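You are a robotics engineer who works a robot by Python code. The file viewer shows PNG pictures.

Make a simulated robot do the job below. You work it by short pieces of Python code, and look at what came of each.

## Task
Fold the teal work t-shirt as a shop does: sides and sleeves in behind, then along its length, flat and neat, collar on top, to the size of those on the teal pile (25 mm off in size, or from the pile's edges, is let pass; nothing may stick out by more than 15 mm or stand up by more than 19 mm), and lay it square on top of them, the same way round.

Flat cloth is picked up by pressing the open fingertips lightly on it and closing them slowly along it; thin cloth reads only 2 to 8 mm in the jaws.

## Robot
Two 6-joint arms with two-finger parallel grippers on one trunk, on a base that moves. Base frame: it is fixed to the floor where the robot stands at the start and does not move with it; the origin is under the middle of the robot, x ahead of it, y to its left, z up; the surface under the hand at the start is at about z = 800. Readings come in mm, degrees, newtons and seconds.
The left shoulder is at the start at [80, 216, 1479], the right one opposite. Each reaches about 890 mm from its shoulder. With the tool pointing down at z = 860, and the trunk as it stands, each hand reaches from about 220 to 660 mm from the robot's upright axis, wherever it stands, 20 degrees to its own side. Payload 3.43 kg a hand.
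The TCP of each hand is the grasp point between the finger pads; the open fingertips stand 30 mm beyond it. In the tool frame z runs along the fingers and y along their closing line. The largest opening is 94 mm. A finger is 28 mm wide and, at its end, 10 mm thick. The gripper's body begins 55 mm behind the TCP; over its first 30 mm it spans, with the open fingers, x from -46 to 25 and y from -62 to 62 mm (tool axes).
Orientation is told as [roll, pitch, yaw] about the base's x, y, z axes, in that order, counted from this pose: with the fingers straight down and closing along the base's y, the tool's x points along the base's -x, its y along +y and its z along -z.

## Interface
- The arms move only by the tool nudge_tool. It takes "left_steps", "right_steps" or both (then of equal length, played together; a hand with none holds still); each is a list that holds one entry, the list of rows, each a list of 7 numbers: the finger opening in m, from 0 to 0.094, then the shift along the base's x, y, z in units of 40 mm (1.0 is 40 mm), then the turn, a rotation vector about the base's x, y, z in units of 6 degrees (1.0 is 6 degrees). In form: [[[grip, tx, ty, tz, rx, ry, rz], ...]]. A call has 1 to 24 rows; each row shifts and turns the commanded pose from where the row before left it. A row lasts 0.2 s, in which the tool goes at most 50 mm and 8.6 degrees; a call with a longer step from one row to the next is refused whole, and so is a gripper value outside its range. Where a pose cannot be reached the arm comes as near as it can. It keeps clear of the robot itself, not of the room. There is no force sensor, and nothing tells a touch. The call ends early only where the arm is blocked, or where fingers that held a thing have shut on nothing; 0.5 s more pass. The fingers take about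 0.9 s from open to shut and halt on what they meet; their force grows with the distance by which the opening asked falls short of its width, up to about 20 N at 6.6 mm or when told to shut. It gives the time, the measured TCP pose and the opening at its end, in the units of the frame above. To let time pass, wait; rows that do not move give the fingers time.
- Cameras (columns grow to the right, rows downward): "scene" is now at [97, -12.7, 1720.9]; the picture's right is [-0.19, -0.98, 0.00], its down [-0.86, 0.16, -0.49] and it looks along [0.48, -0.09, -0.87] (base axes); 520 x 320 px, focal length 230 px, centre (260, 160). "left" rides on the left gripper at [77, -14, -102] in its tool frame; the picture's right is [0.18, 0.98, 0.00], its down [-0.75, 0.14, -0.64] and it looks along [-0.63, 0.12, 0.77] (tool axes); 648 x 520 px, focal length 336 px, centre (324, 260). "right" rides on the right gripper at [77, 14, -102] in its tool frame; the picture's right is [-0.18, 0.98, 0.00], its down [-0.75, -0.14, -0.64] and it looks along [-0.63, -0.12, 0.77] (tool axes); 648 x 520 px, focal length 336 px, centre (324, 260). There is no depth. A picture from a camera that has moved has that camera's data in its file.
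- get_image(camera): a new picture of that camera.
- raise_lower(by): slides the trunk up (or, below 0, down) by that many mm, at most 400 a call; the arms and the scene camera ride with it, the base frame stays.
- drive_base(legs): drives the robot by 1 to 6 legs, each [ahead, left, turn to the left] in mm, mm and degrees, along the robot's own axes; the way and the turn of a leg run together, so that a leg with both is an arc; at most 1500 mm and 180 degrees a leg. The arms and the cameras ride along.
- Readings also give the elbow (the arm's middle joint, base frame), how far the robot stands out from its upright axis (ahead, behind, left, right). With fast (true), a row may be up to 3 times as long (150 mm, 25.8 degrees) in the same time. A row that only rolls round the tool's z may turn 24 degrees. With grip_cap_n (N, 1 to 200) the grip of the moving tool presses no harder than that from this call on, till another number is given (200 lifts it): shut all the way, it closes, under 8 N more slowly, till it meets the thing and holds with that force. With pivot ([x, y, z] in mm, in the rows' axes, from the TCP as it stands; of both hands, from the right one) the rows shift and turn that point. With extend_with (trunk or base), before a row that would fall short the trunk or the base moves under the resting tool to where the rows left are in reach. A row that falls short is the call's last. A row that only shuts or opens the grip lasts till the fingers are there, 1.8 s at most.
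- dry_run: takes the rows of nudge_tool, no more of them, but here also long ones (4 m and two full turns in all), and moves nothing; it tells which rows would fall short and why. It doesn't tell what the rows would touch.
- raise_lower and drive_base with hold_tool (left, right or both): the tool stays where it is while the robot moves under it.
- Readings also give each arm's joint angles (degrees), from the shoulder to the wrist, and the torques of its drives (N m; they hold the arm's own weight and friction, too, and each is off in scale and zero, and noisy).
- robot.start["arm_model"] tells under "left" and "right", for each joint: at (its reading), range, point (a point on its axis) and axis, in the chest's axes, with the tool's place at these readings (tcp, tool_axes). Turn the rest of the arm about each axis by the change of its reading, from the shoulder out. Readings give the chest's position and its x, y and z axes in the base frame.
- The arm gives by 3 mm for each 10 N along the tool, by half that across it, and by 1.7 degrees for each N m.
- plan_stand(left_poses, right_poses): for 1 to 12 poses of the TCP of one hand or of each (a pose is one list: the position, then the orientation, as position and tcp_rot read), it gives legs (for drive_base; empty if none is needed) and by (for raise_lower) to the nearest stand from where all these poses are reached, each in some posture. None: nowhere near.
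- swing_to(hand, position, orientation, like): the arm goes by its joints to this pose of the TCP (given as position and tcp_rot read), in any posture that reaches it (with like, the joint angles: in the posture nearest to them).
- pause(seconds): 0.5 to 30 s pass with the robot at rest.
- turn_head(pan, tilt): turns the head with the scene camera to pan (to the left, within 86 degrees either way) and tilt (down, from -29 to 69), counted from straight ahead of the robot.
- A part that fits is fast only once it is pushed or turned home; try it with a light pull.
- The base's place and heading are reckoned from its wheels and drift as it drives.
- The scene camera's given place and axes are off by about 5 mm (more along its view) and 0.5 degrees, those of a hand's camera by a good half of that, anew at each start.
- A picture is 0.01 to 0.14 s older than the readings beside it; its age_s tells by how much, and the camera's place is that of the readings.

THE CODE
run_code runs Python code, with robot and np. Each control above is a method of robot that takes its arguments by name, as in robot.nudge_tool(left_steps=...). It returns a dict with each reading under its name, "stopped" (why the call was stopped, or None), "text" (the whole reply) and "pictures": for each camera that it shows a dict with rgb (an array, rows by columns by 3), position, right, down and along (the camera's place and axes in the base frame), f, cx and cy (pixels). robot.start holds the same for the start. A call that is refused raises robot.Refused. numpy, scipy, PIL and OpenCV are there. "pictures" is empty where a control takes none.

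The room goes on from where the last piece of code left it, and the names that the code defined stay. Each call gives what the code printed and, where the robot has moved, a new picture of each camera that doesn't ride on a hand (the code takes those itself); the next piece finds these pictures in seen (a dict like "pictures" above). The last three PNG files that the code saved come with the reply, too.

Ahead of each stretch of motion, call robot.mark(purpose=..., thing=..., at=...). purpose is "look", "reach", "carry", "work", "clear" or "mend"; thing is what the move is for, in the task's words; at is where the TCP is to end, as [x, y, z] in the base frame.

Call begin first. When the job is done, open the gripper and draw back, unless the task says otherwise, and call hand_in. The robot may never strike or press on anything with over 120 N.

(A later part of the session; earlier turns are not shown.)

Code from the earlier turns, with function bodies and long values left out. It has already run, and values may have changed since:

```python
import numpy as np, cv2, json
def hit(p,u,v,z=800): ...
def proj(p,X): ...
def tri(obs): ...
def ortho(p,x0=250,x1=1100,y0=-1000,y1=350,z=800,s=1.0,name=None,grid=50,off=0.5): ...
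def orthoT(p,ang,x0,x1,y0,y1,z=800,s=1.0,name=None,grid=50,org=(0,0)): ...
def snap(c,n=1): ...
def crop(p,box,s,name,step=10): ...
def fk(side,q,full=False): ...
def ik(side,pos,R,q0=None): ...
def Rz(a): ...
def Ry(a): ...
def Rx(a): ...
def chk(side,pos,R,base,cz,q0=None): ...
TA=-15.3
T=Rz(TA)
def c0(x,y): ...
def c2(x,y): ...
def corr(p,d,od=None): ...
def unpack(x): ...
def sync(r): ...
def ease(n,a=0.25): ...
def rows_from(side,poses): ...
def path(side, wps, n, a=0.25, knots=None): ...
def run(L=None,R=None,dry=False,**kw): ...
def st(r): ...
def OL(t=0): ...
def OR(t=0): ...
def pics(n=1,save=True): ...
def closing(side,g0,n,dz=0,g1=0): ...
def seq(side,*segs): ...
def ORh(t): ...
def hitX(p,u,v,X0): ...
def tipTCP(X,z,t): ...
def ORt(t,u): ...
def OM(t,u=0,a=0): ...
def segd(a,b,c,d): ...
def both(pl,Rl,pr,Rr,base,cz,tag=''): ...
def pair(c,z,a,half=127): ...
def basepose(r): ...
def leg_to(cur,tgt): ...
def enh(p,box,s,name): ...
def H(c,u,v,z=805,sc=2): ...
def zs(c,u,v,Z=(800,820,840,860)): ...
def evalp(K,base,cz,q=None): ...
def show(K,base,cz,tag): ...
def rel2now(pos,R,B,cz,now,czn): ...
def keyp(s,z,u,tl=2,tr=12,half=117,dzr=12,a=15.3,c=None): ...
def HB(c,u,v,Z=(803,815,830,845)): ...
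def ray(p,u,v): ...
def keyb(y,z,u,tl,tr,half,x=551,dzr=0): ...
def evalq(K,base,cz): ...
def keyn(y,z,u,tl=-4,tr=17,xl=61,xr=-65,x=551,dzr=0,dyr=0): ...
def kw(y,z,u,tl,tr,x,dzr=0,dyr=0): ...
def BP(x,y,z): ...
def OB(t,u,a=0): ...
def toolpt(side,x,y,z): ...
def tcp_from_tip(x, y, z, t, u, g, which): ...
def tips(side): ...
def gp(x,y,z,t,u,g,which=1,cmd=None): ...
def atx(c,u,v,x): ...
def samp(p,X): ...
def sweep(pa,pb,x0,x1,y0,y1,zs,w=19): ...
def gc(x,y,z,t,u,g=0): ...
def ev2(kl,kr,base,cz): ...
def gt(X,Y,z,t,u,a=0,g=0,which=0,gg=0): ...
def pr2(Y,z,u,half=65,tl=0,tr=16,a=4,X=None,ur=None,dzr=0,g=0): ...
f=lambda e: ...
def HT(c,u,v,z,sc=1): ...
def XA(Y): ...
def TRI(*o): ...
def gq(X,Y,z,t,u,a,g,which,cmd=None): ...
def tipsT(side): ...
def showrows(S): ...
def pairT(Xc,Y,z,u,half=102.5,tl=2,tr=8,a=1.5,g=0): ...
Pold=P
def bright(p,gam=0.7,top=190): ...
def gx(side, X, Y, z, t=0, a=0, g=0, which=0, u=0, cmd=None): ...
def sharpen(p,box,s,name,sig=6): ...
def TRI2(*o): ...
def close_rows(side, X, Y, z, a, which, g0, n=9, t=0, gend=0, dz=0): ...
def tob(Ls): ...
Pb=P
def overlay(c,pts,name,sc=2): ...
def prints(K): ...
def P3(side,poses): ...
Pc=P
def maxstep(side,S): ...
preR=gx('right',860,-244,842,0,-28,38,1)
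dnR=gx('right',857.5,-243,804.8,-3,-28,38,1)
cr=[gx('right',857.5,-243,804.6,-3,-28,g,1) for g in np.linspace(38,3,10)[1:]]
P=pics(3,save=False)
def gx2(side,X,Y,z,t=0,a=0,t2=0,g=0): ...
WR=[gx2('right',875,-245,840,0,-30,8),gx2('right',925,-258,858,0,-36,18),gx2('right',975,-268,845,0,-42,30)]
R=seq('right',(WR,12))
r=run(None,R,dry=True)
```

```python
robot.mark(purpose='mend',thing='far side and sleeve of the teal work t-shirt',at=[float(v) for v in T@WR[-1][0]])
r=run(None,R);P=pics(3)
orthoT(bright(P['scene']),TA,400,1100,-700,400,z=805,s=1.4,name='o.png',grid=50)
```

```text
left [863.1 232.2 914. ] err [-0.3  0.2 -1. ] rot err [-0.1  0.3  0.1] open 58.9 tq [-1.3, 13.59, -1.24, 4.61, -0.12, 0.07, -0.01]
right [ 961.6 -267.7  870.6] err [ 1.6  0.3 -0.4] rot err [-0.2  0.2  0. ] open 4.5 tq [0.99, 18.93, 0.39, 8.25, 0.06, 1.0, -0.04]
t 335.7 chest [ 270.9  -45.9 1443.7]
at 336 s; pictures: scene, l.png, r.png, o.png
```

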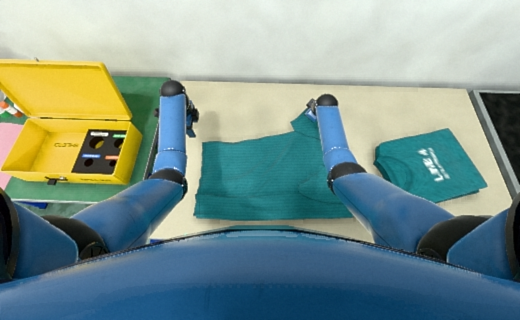

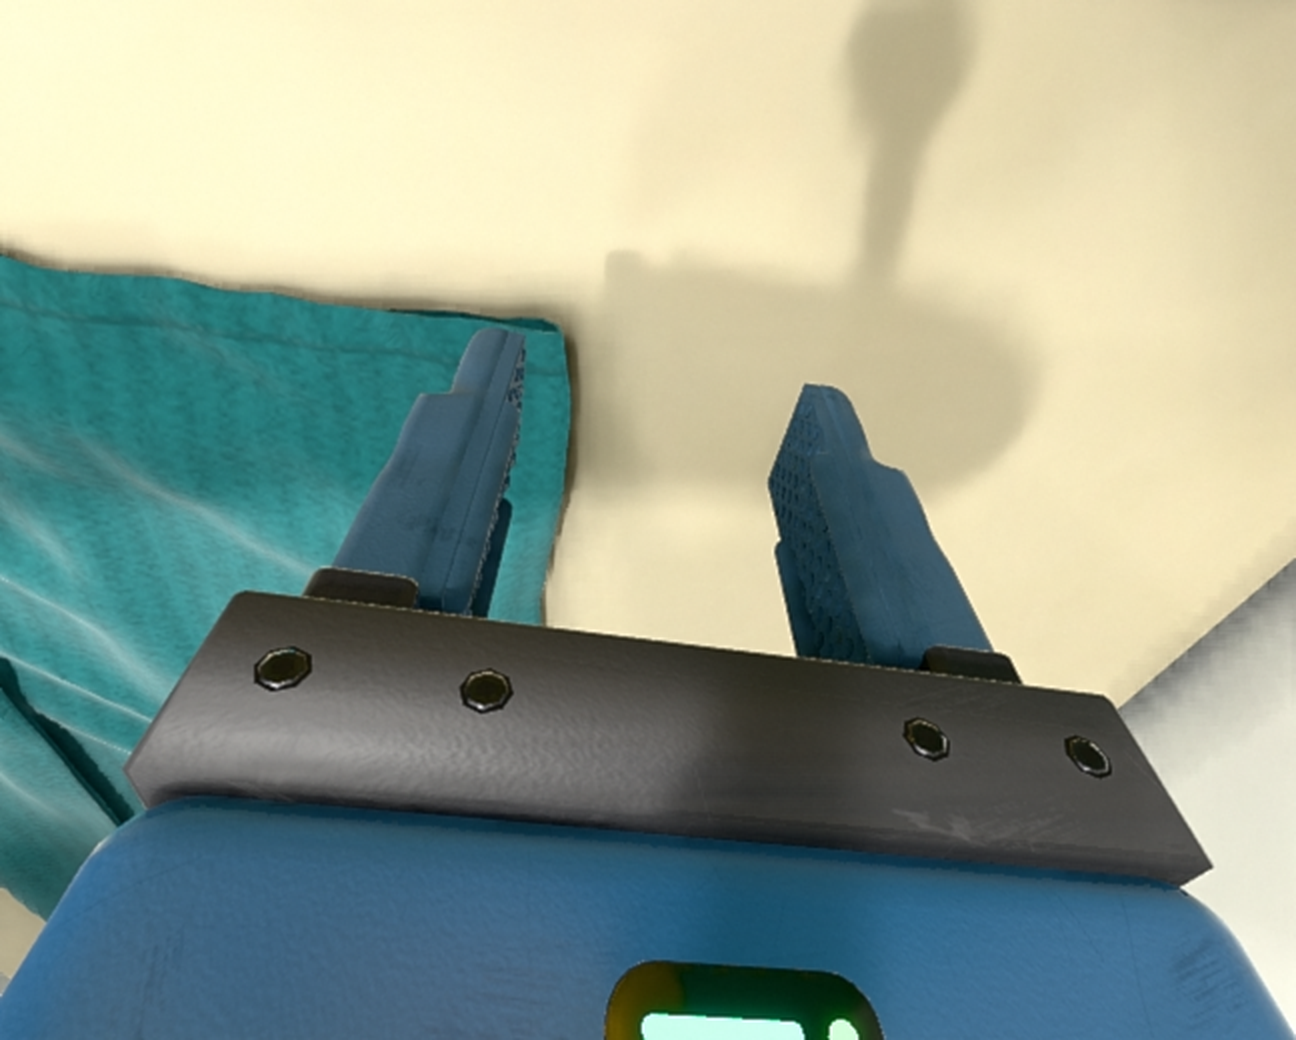

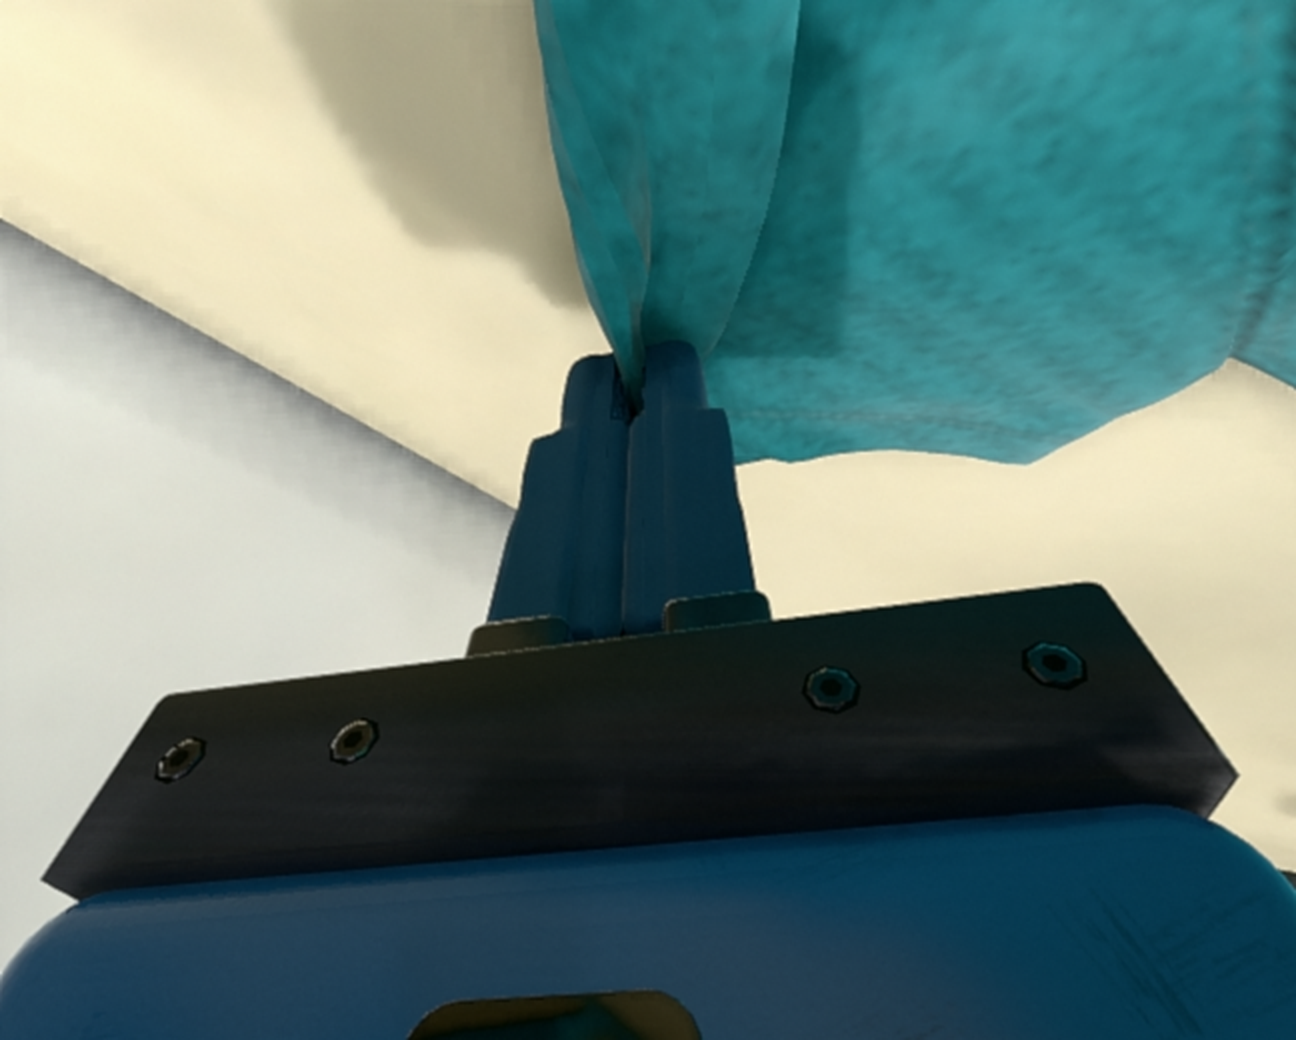

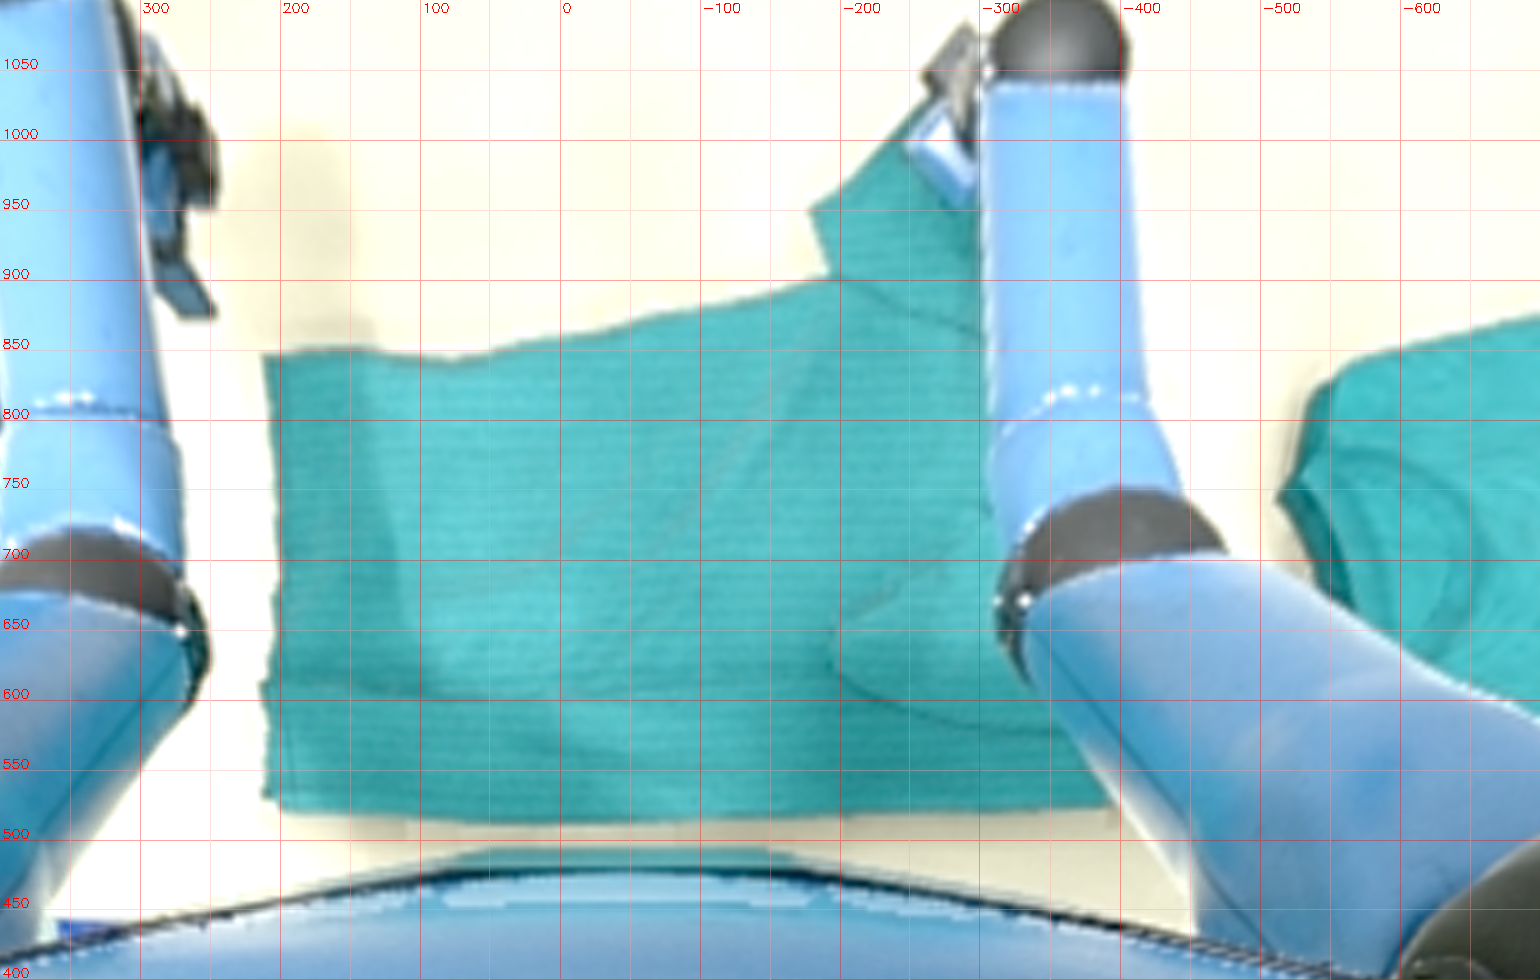

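```python
print(HT('left',562,330,808,2),HT('left',570,400,808,2))
def scoopL(Xin,Y,g0,t,zo,n=10):
    out=[]
    for g in np.linspace(g0,4,n):
        out.append(gx('left',Xin+g*np.cos(np.radians(t)),Y,zo,t,0,g,1))
    out.append((out[-1][0],out[-1][1],0));return out
sc=scoopL(816,189,44,-5,800.9)
pre=gx('left',861,191,835,-4,0,44,1)
L=seq('left',([pre,sc[0]],9))+tob(sc[1:]);L+=[L[-1]]*2
showrows(L[8::3])
r=run(L,None,dry=True)
if 'every row' in r['text']:
    robot.mark(purpose='reach',thing='far hem corner of the teal work t-shirt',at=[float(v) for v in T@sc[-1][0]])
    r=run(L,None);P=pics(3)
```

```text
[843. 211. 808.] [848. 185. 808.]
[860. 189. 801.] [816. 189. 805.] low 800.0 g 44
[847. 189. 801.] [816. 189. 804.] low 800.0 g 31
[833. 189. 801.] [816. 189. 802.] low 800.0 g 17
[820. 189. 801.] [816. 189. 801.] low 800.0 g 4
[818. 189. 801.] [818. 189. 801.] low 800.2 g 0
every row is in reach
left [821.8 188.6 832.1] err [ 1.2 -0.4  1.1] rot err [ 0.2 -0.1  0.1] open 3.2 tq [-0.54, 9.6, -1.25, 2.78, -0.07, -0.93, 0.02]
right [ 961.6 -268.   870.8] err [ 1.6  0.  -0.2] rot err [-0.2  0.2  0. ] open 4.5 tq [0.79, 18.45, 0.34, 8.32, -0.02, 0.9, 0.0]
t 341.0 chest [ 270.7  -46.4 1443.7]
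at 341 s; pictures: scene, l.png, r.png
```

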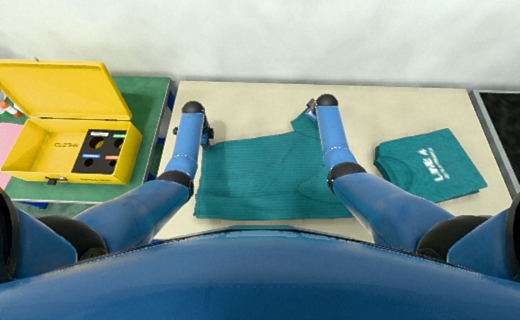

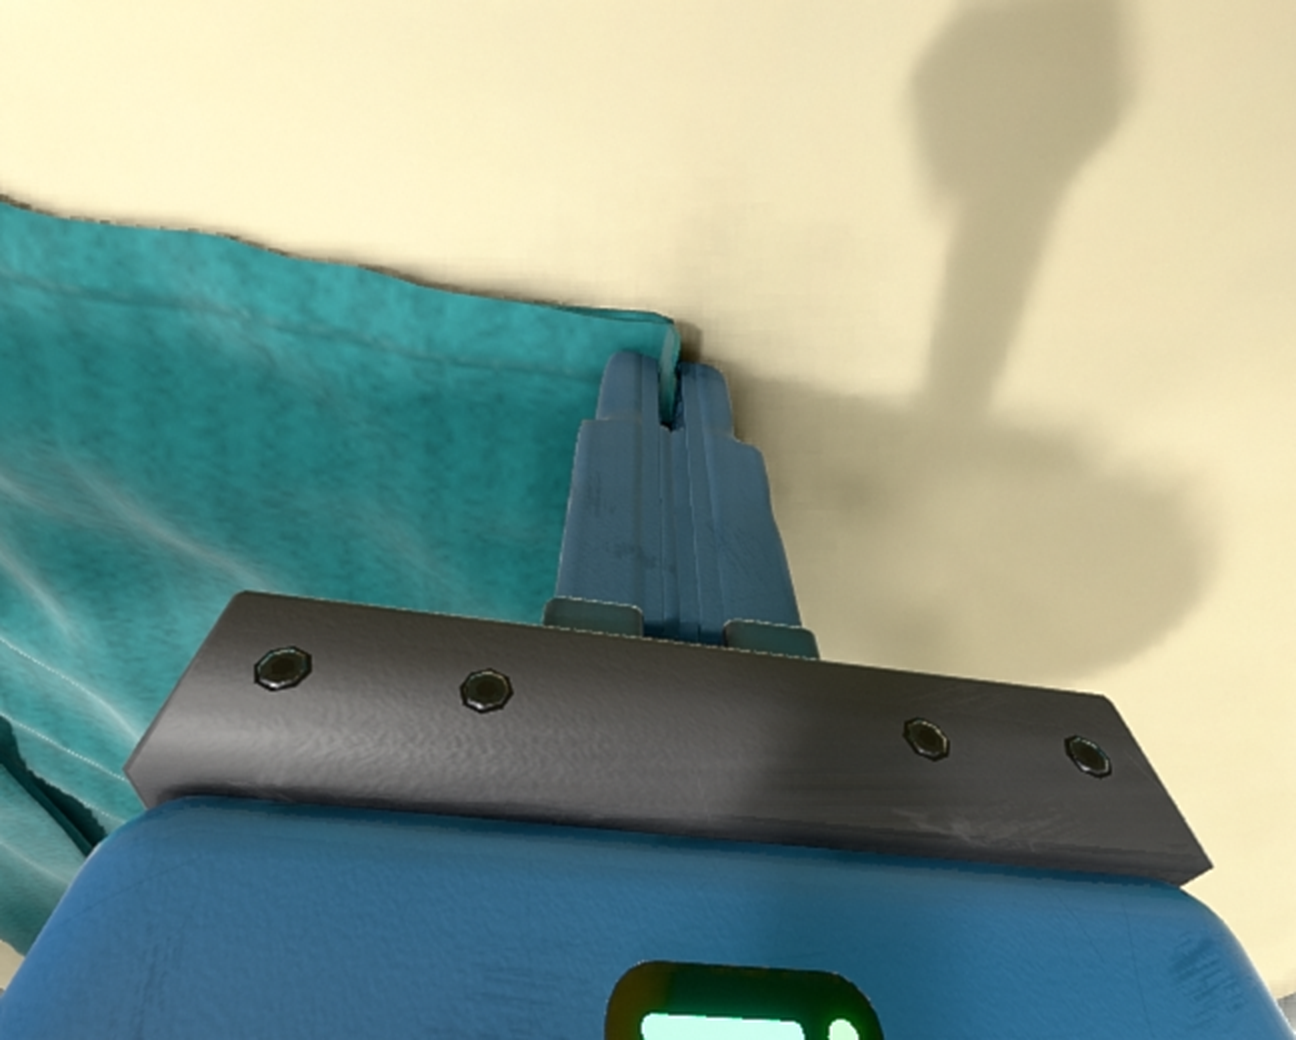

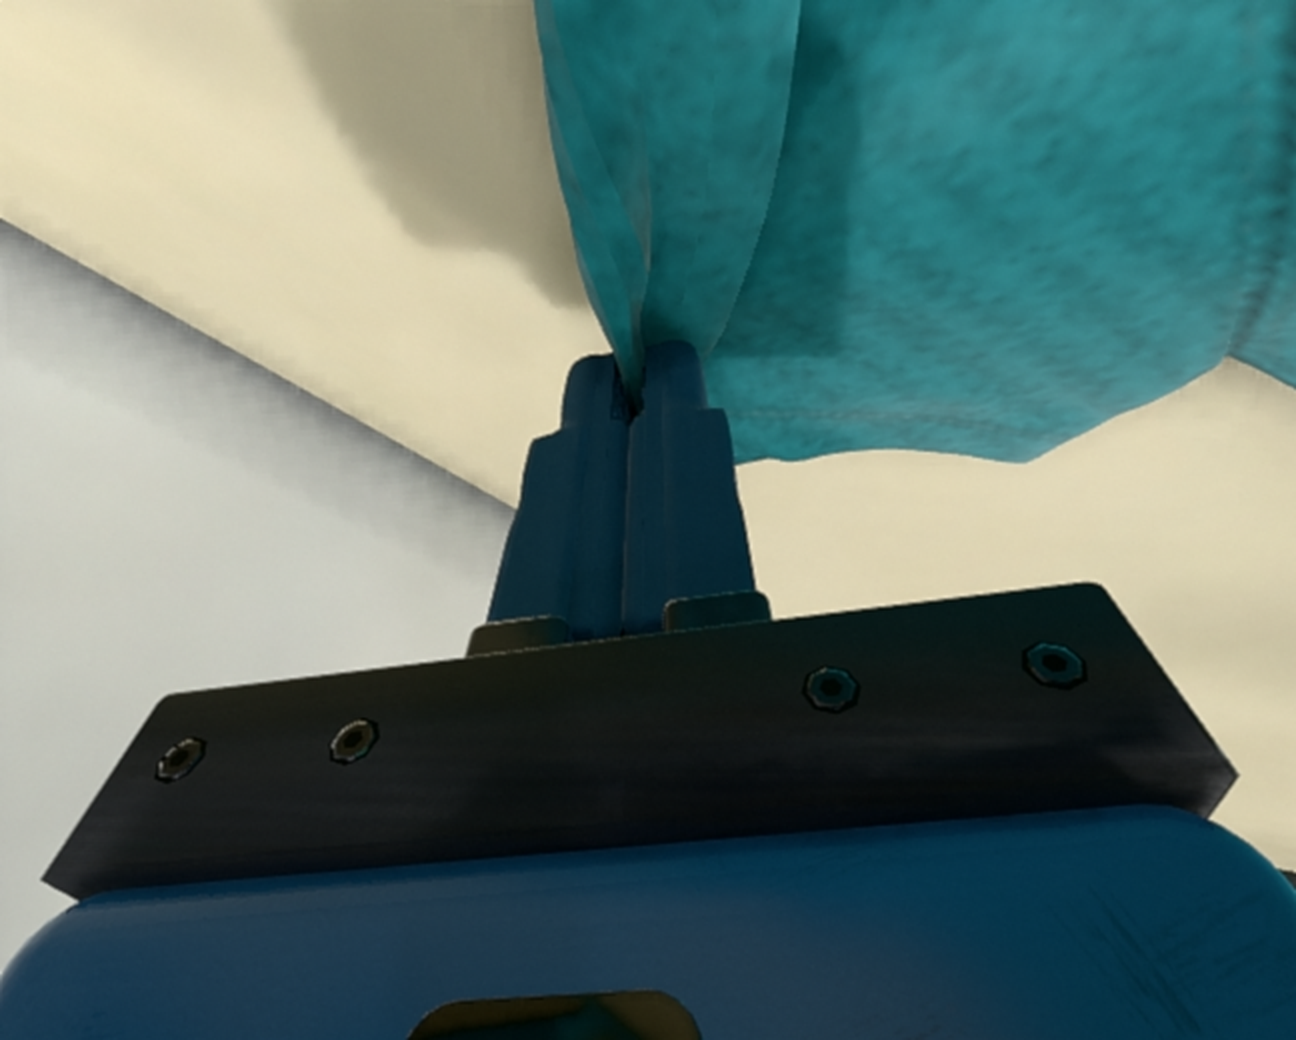

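```python
WR=[gx2('right',935,-268,895,0,-32,24),gx2('right',865,-268,950,0,-15,16),gx2('right',800,-268,975,0,5,12)]
WL=[gx('left',822,195,815,-2),gx('left',816,198,830,0),gx('left',798,198,840,0)]
kn=[.33,.68,1]
L=seq('left',(WL,13,0.25,kn));R=seq('right',(WR,13,0.25,kn));print(maxstep('right',R))
r=run(L,R,dry=True)
if 'every row' in r['text']:
    robot.mark(purpose='work',thing='fold the far side and sleeve of the teal work t-shirt in',at=[float(v) for v in T@np.array([607,-268,850.])])
    r=run(L,R);P=pics(3)
    orthoT(bright(P['scene']),TA,400,1100,-700,400,z=805,s=1.4,name='o.png',grid=50)
```

```text
(np.float64(27.064613110069068), np.float64(6.523059177963457))
every row is in reach
left [798.2 198.7 869.1] err [ 0.2  0.7 -0.9] rot err [0.1 0.2 0.1] open 3.1 tq [-0.79, 10.88, -1.01, 4.61, -0.27, 0.12, 0.03]
right [ 795.4 -268.3 1004.5] err [ 1.6 -0.3  0.2] rot err [-0.2 -0.  -0.1] open 4.4 tq [0.47, 12.62, 0.51, 7.36, -0.01, 0.28, 0.04]
t 344.1 chest [ 271.1  -46.2 1443.7]
at 344 s; pictures: scene, l.png, r.png, o.png
```

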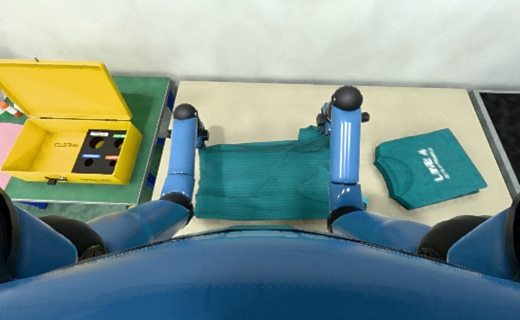

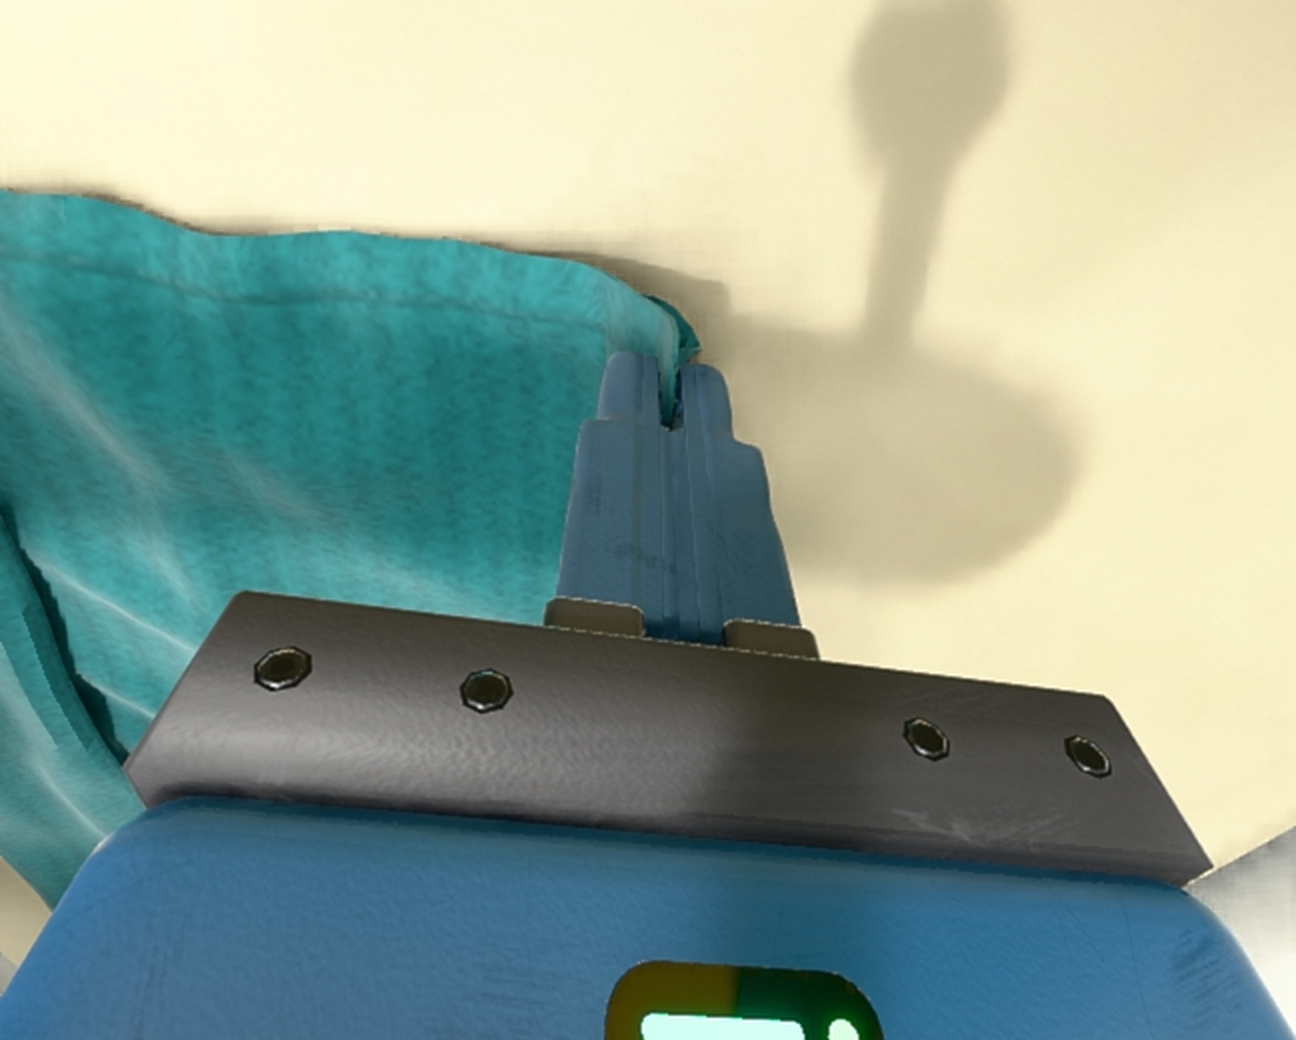

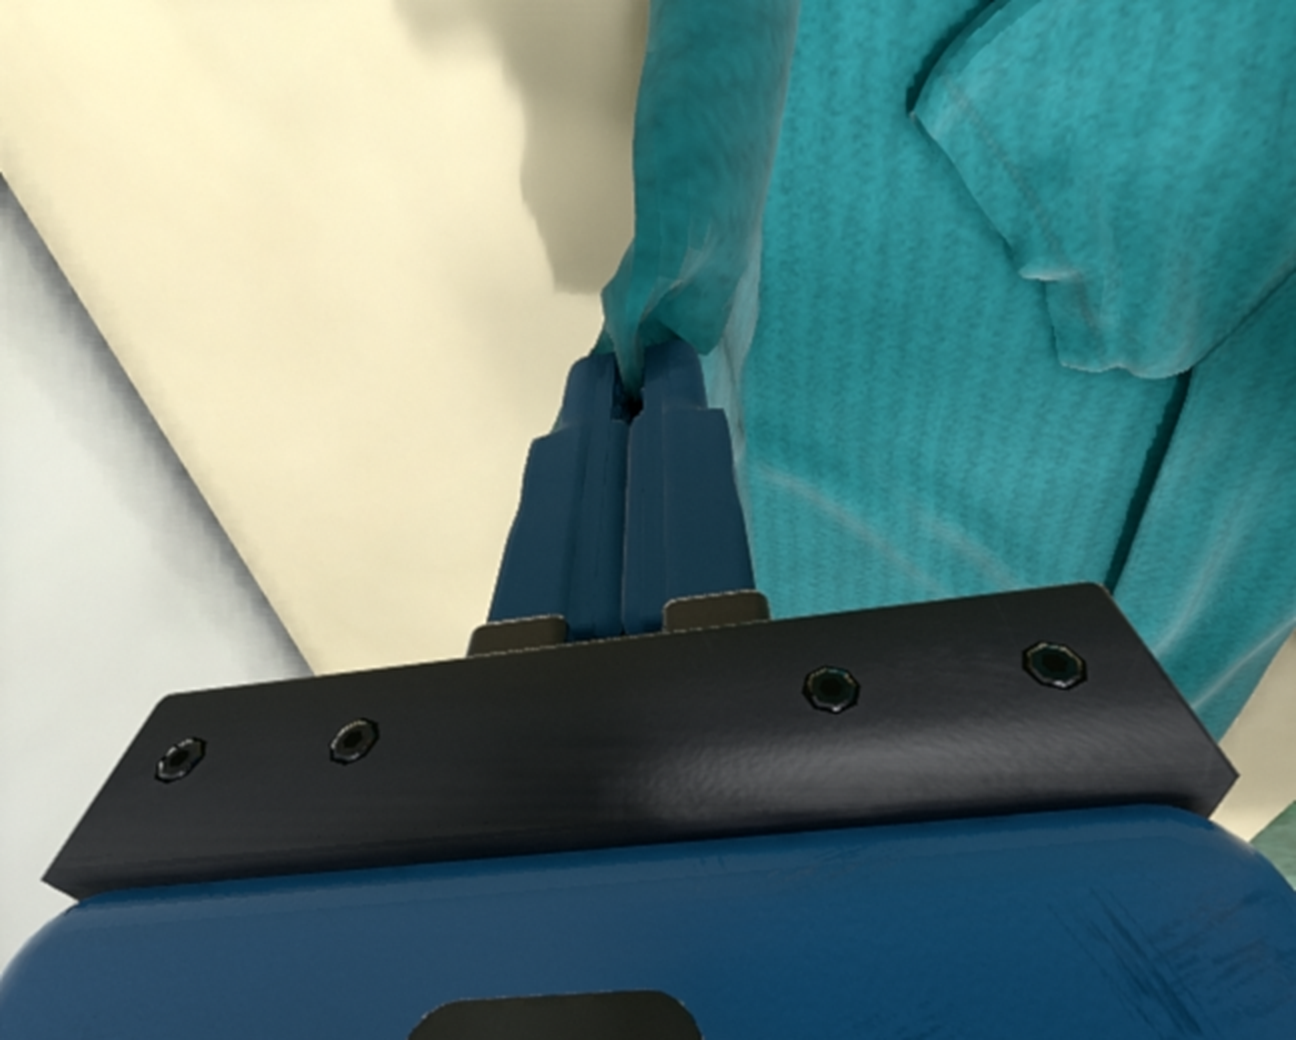

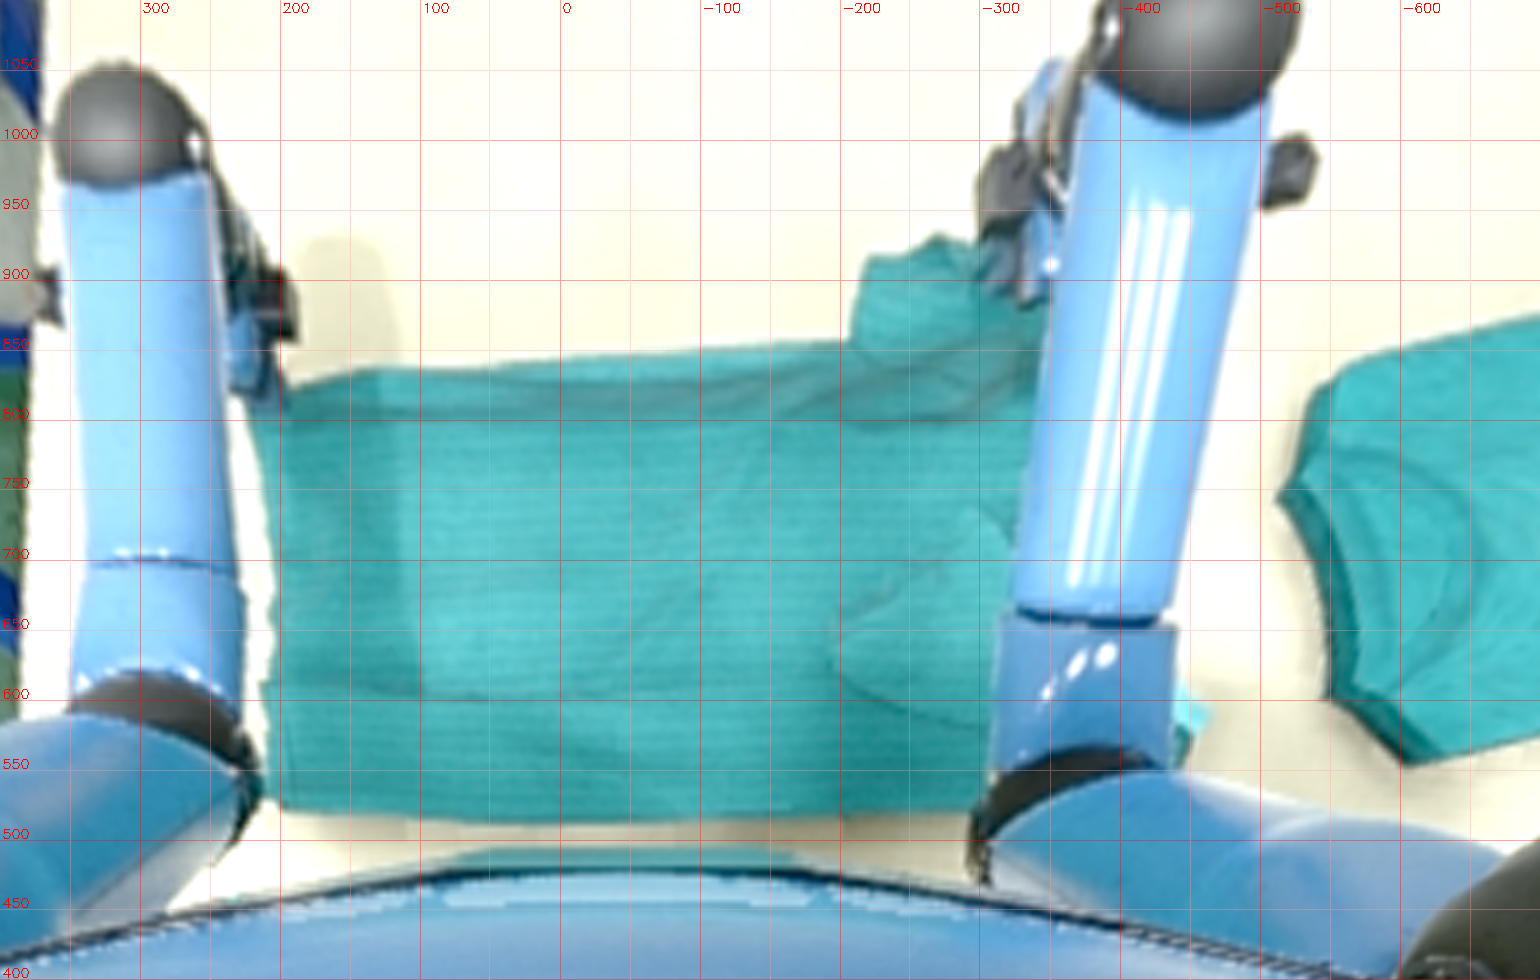

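```python
WR=[gx2('right',742,-269,946,0,22,9),gx2('right',682,-271,888,0,40,5),gx2('right',620,-273,822,0,54,0)]
WL=[gx('left',787,197,836,13),gx('left',779,196,827,26),gx('left',773,195,817,38)]
kn=[.3,.64,1]
L=seq('left',(WL,14,0.25,kn));R=seq('right',(WR,14,0.25,kn));print(maxstep('right',R))
r=run(L,R,dry=True)
if 'every row' in r['text']:
    r=run(L,R);P=pics(3)
    orthoT(bright(P['scene']),TA,400,1100,-700,400,z=805,s=1.4,name='o.png',grid=50)
```

```text
(np.float64(23.629285805388257), np.float64(5.442582331928382))
every row is in reach
left [754.8 195.4 839.9] err [ 0.3  0.4 -0.7] rot err [0.1 0.1 0. ] open 3.0 tq [-0.68, 5.18, -1.05, 4.94, 0.03, 1.1, -0.11]
right [ 621.2 -272.9  851.5] err [ 1.2  0.1 -0.5] rot err [ 0.1 -0.2 -0.1] open 4.4 tq [0.78, 4.02, 0.45, 7.59, 0.02, -0.03, 0.03]
t 347.2 chest [ 271.   -46.1 1443.7]
at 348 s; pictures: scene, l.png, r.png, o.png
```

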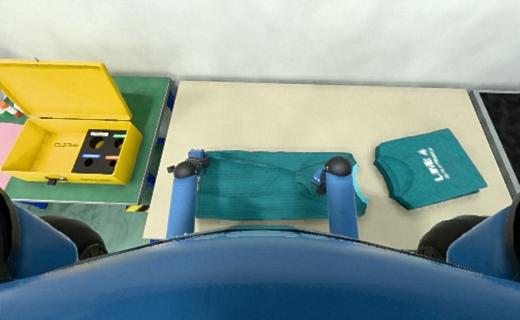

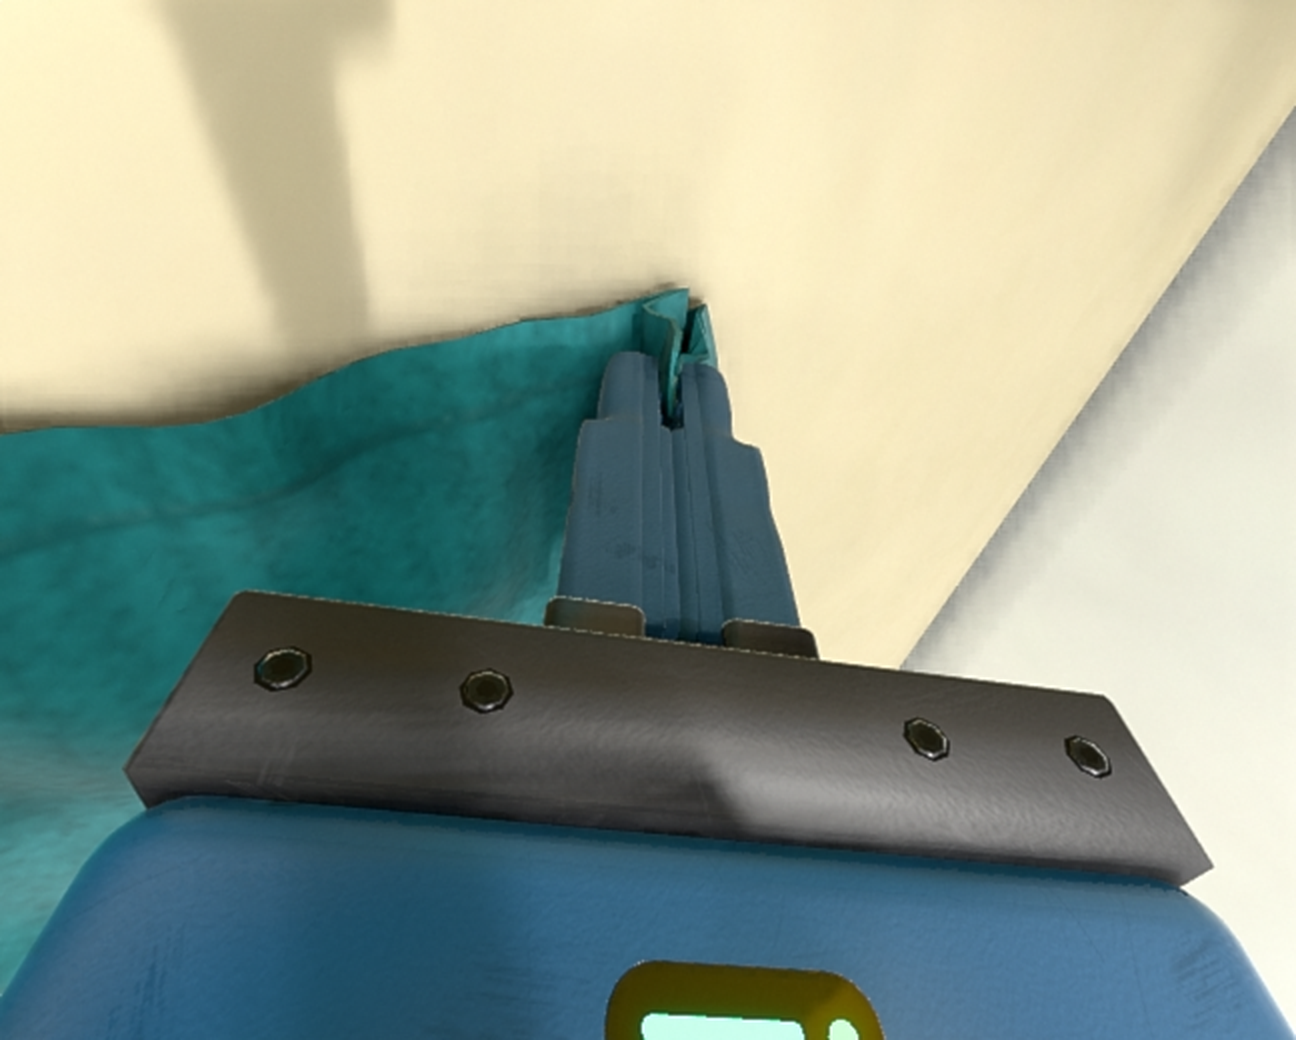

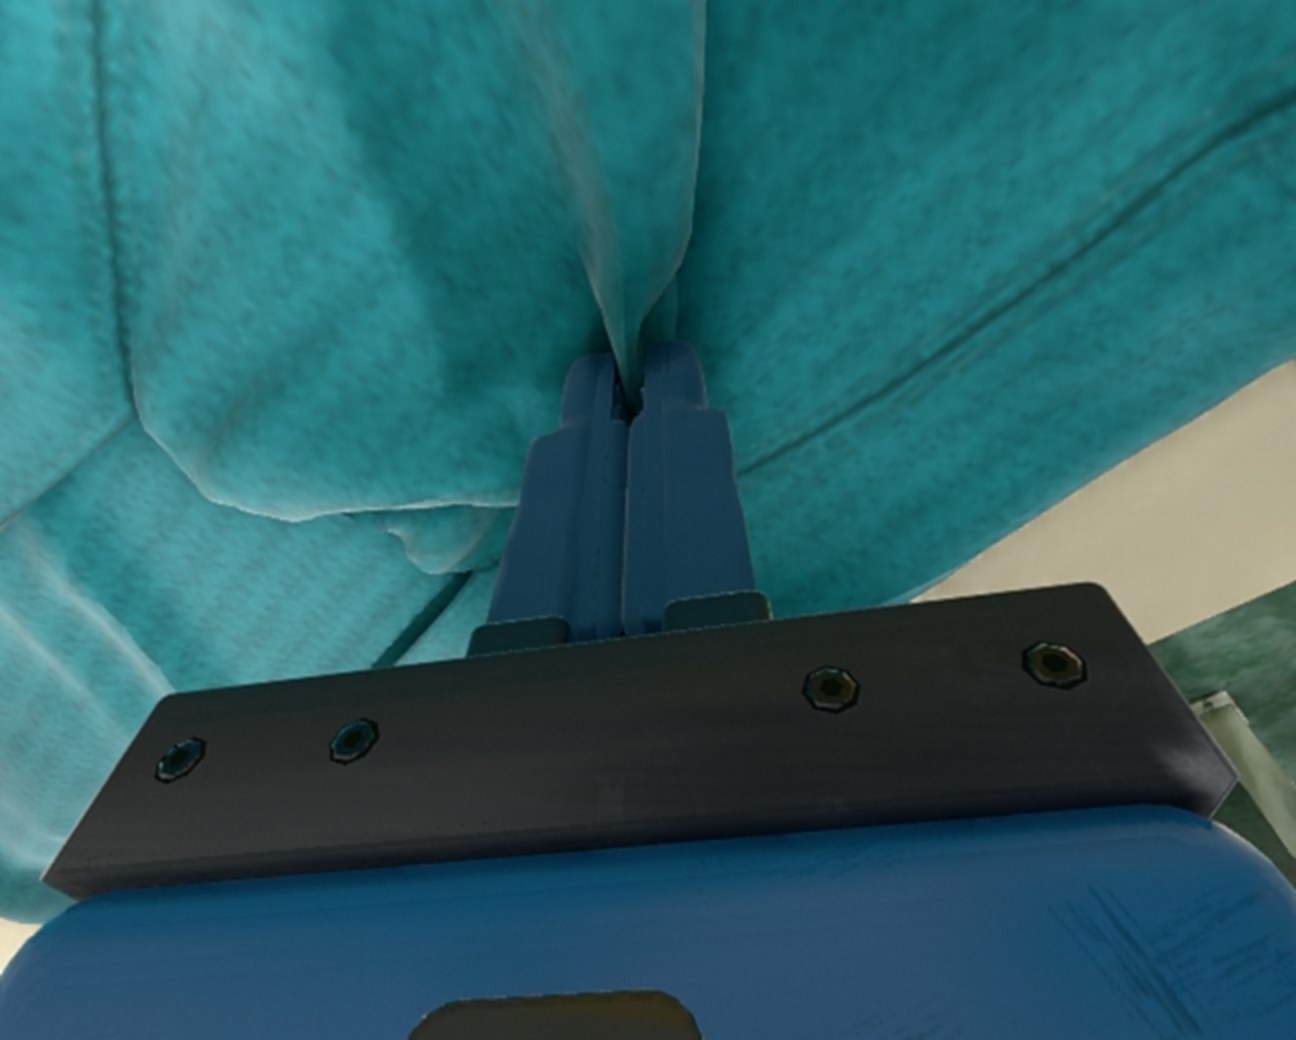

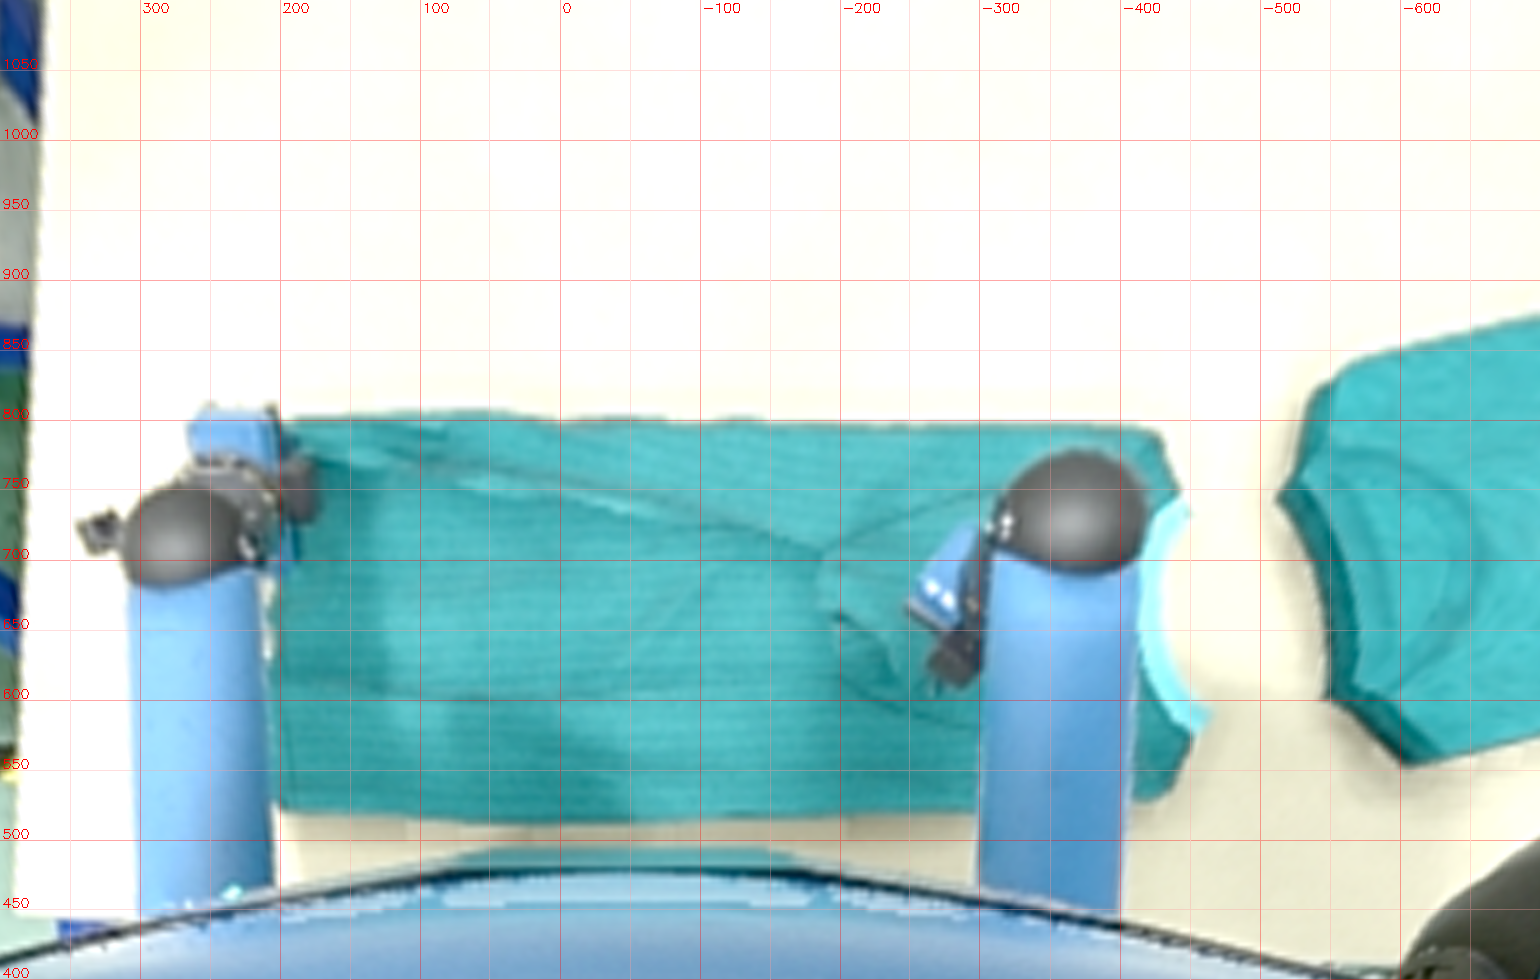

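```python
c=np.array([np.cos(np.radians(54)),np.sin(np.radians(54))]);p0=np.array([621.,-271.])
def RP(d,z,t,g): q=p0-d*c;return gx('right',q[0],q[1],z,t,54,g,1)
WRr=[RP(0,818,-6,16),RP(2,815,-10,40),RP(42,814,-12,46)]
WRu=[RP(54,835,-8,46),gx('right',625,-315,945,6,35,50)]
WLr=[gx('left',771,195,816,22,0,12,1),gx('left',760,195,813,2,0,26,1),gx('left',742,195,811,-10,0,40,1)]
WLu=[gx('left',735,197,830,-10,0,46,1),gx('left',770,200,885,-6,0,60)]
L=seq('left',(WLr,10,0.15,[.33,.7,1]),(WLu,7));R=seq('right',(WRr,10,0.15,[.25,.55,1]),(WRu,7))
showrows(L[:10]);print(maxstep('right',R),maxstep('left',L))
r=run(L,R,dry=True)
if 'every row' in r['text']:
    robot.mark(purpose='clear',thing='far side and sleeve of the teal work t-shirt',at=[float(v) for v in T@WRu[-1][0]])
    r=run(L,R);P=pics(3)
    orthoT(bright(P['scene']),TA,400,1100,-700,400,z=810,s=1.4,name='o.png',grid=50)
```

```text
[773. 195. 817.] [772. 195. 816.] low 810.2 g 1
[772. 195. 817.] [767. 195. 814.] low 808.7 g 6
[771. 195. 816.] [763. 195. 812.] low 807.9 g 10
[770. 195. 816.] [757. 195. 811.] low 807.8 g 14
[768. 195. 815.] [750. 195. 811.] low 808.5 g 18
[763. 195. 814.] [741. 195. 811.] low 810.0 g 23
[759. 195. 813.] [732. 195. 812.] low 812.3 g 27
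[753. 195. 812.] [720. 195. 814.] low 811.5 g 33
[745. 195. 811.] [707. 195. 817.] low 809.8 g 38
[742. 195. 811.] [703. 195. 818.] low 809.3 g 40
(np.float64(28.73244683385999), np.float64(5.39368565382415)) (np.float64(22.406535461548508), np.float64(6.237006237006241))
every row is in reach
left [772.8 200.2 914.4] err [-0.4  0.2 -0.4] rot err [ 0.1  0.2 -0. ] open 59.1 tq [-0.9, 10.02, -1.02, 4.54, -0.13, -0.1, -0.07]
right [ 624.4 -316.3  974.8] err [ 2.   0.5 -0. ] rot err [-0.2 -0.1  0. ] open 48.1 tq [0.97, 3.91, 0.44, 7.35, 0.18, 0.21, -0.04]
t 351.5 chest [ 270.9  -46.2 1443.7]
at 351 s; pictures: scene, l.png, r.png, o.png
```

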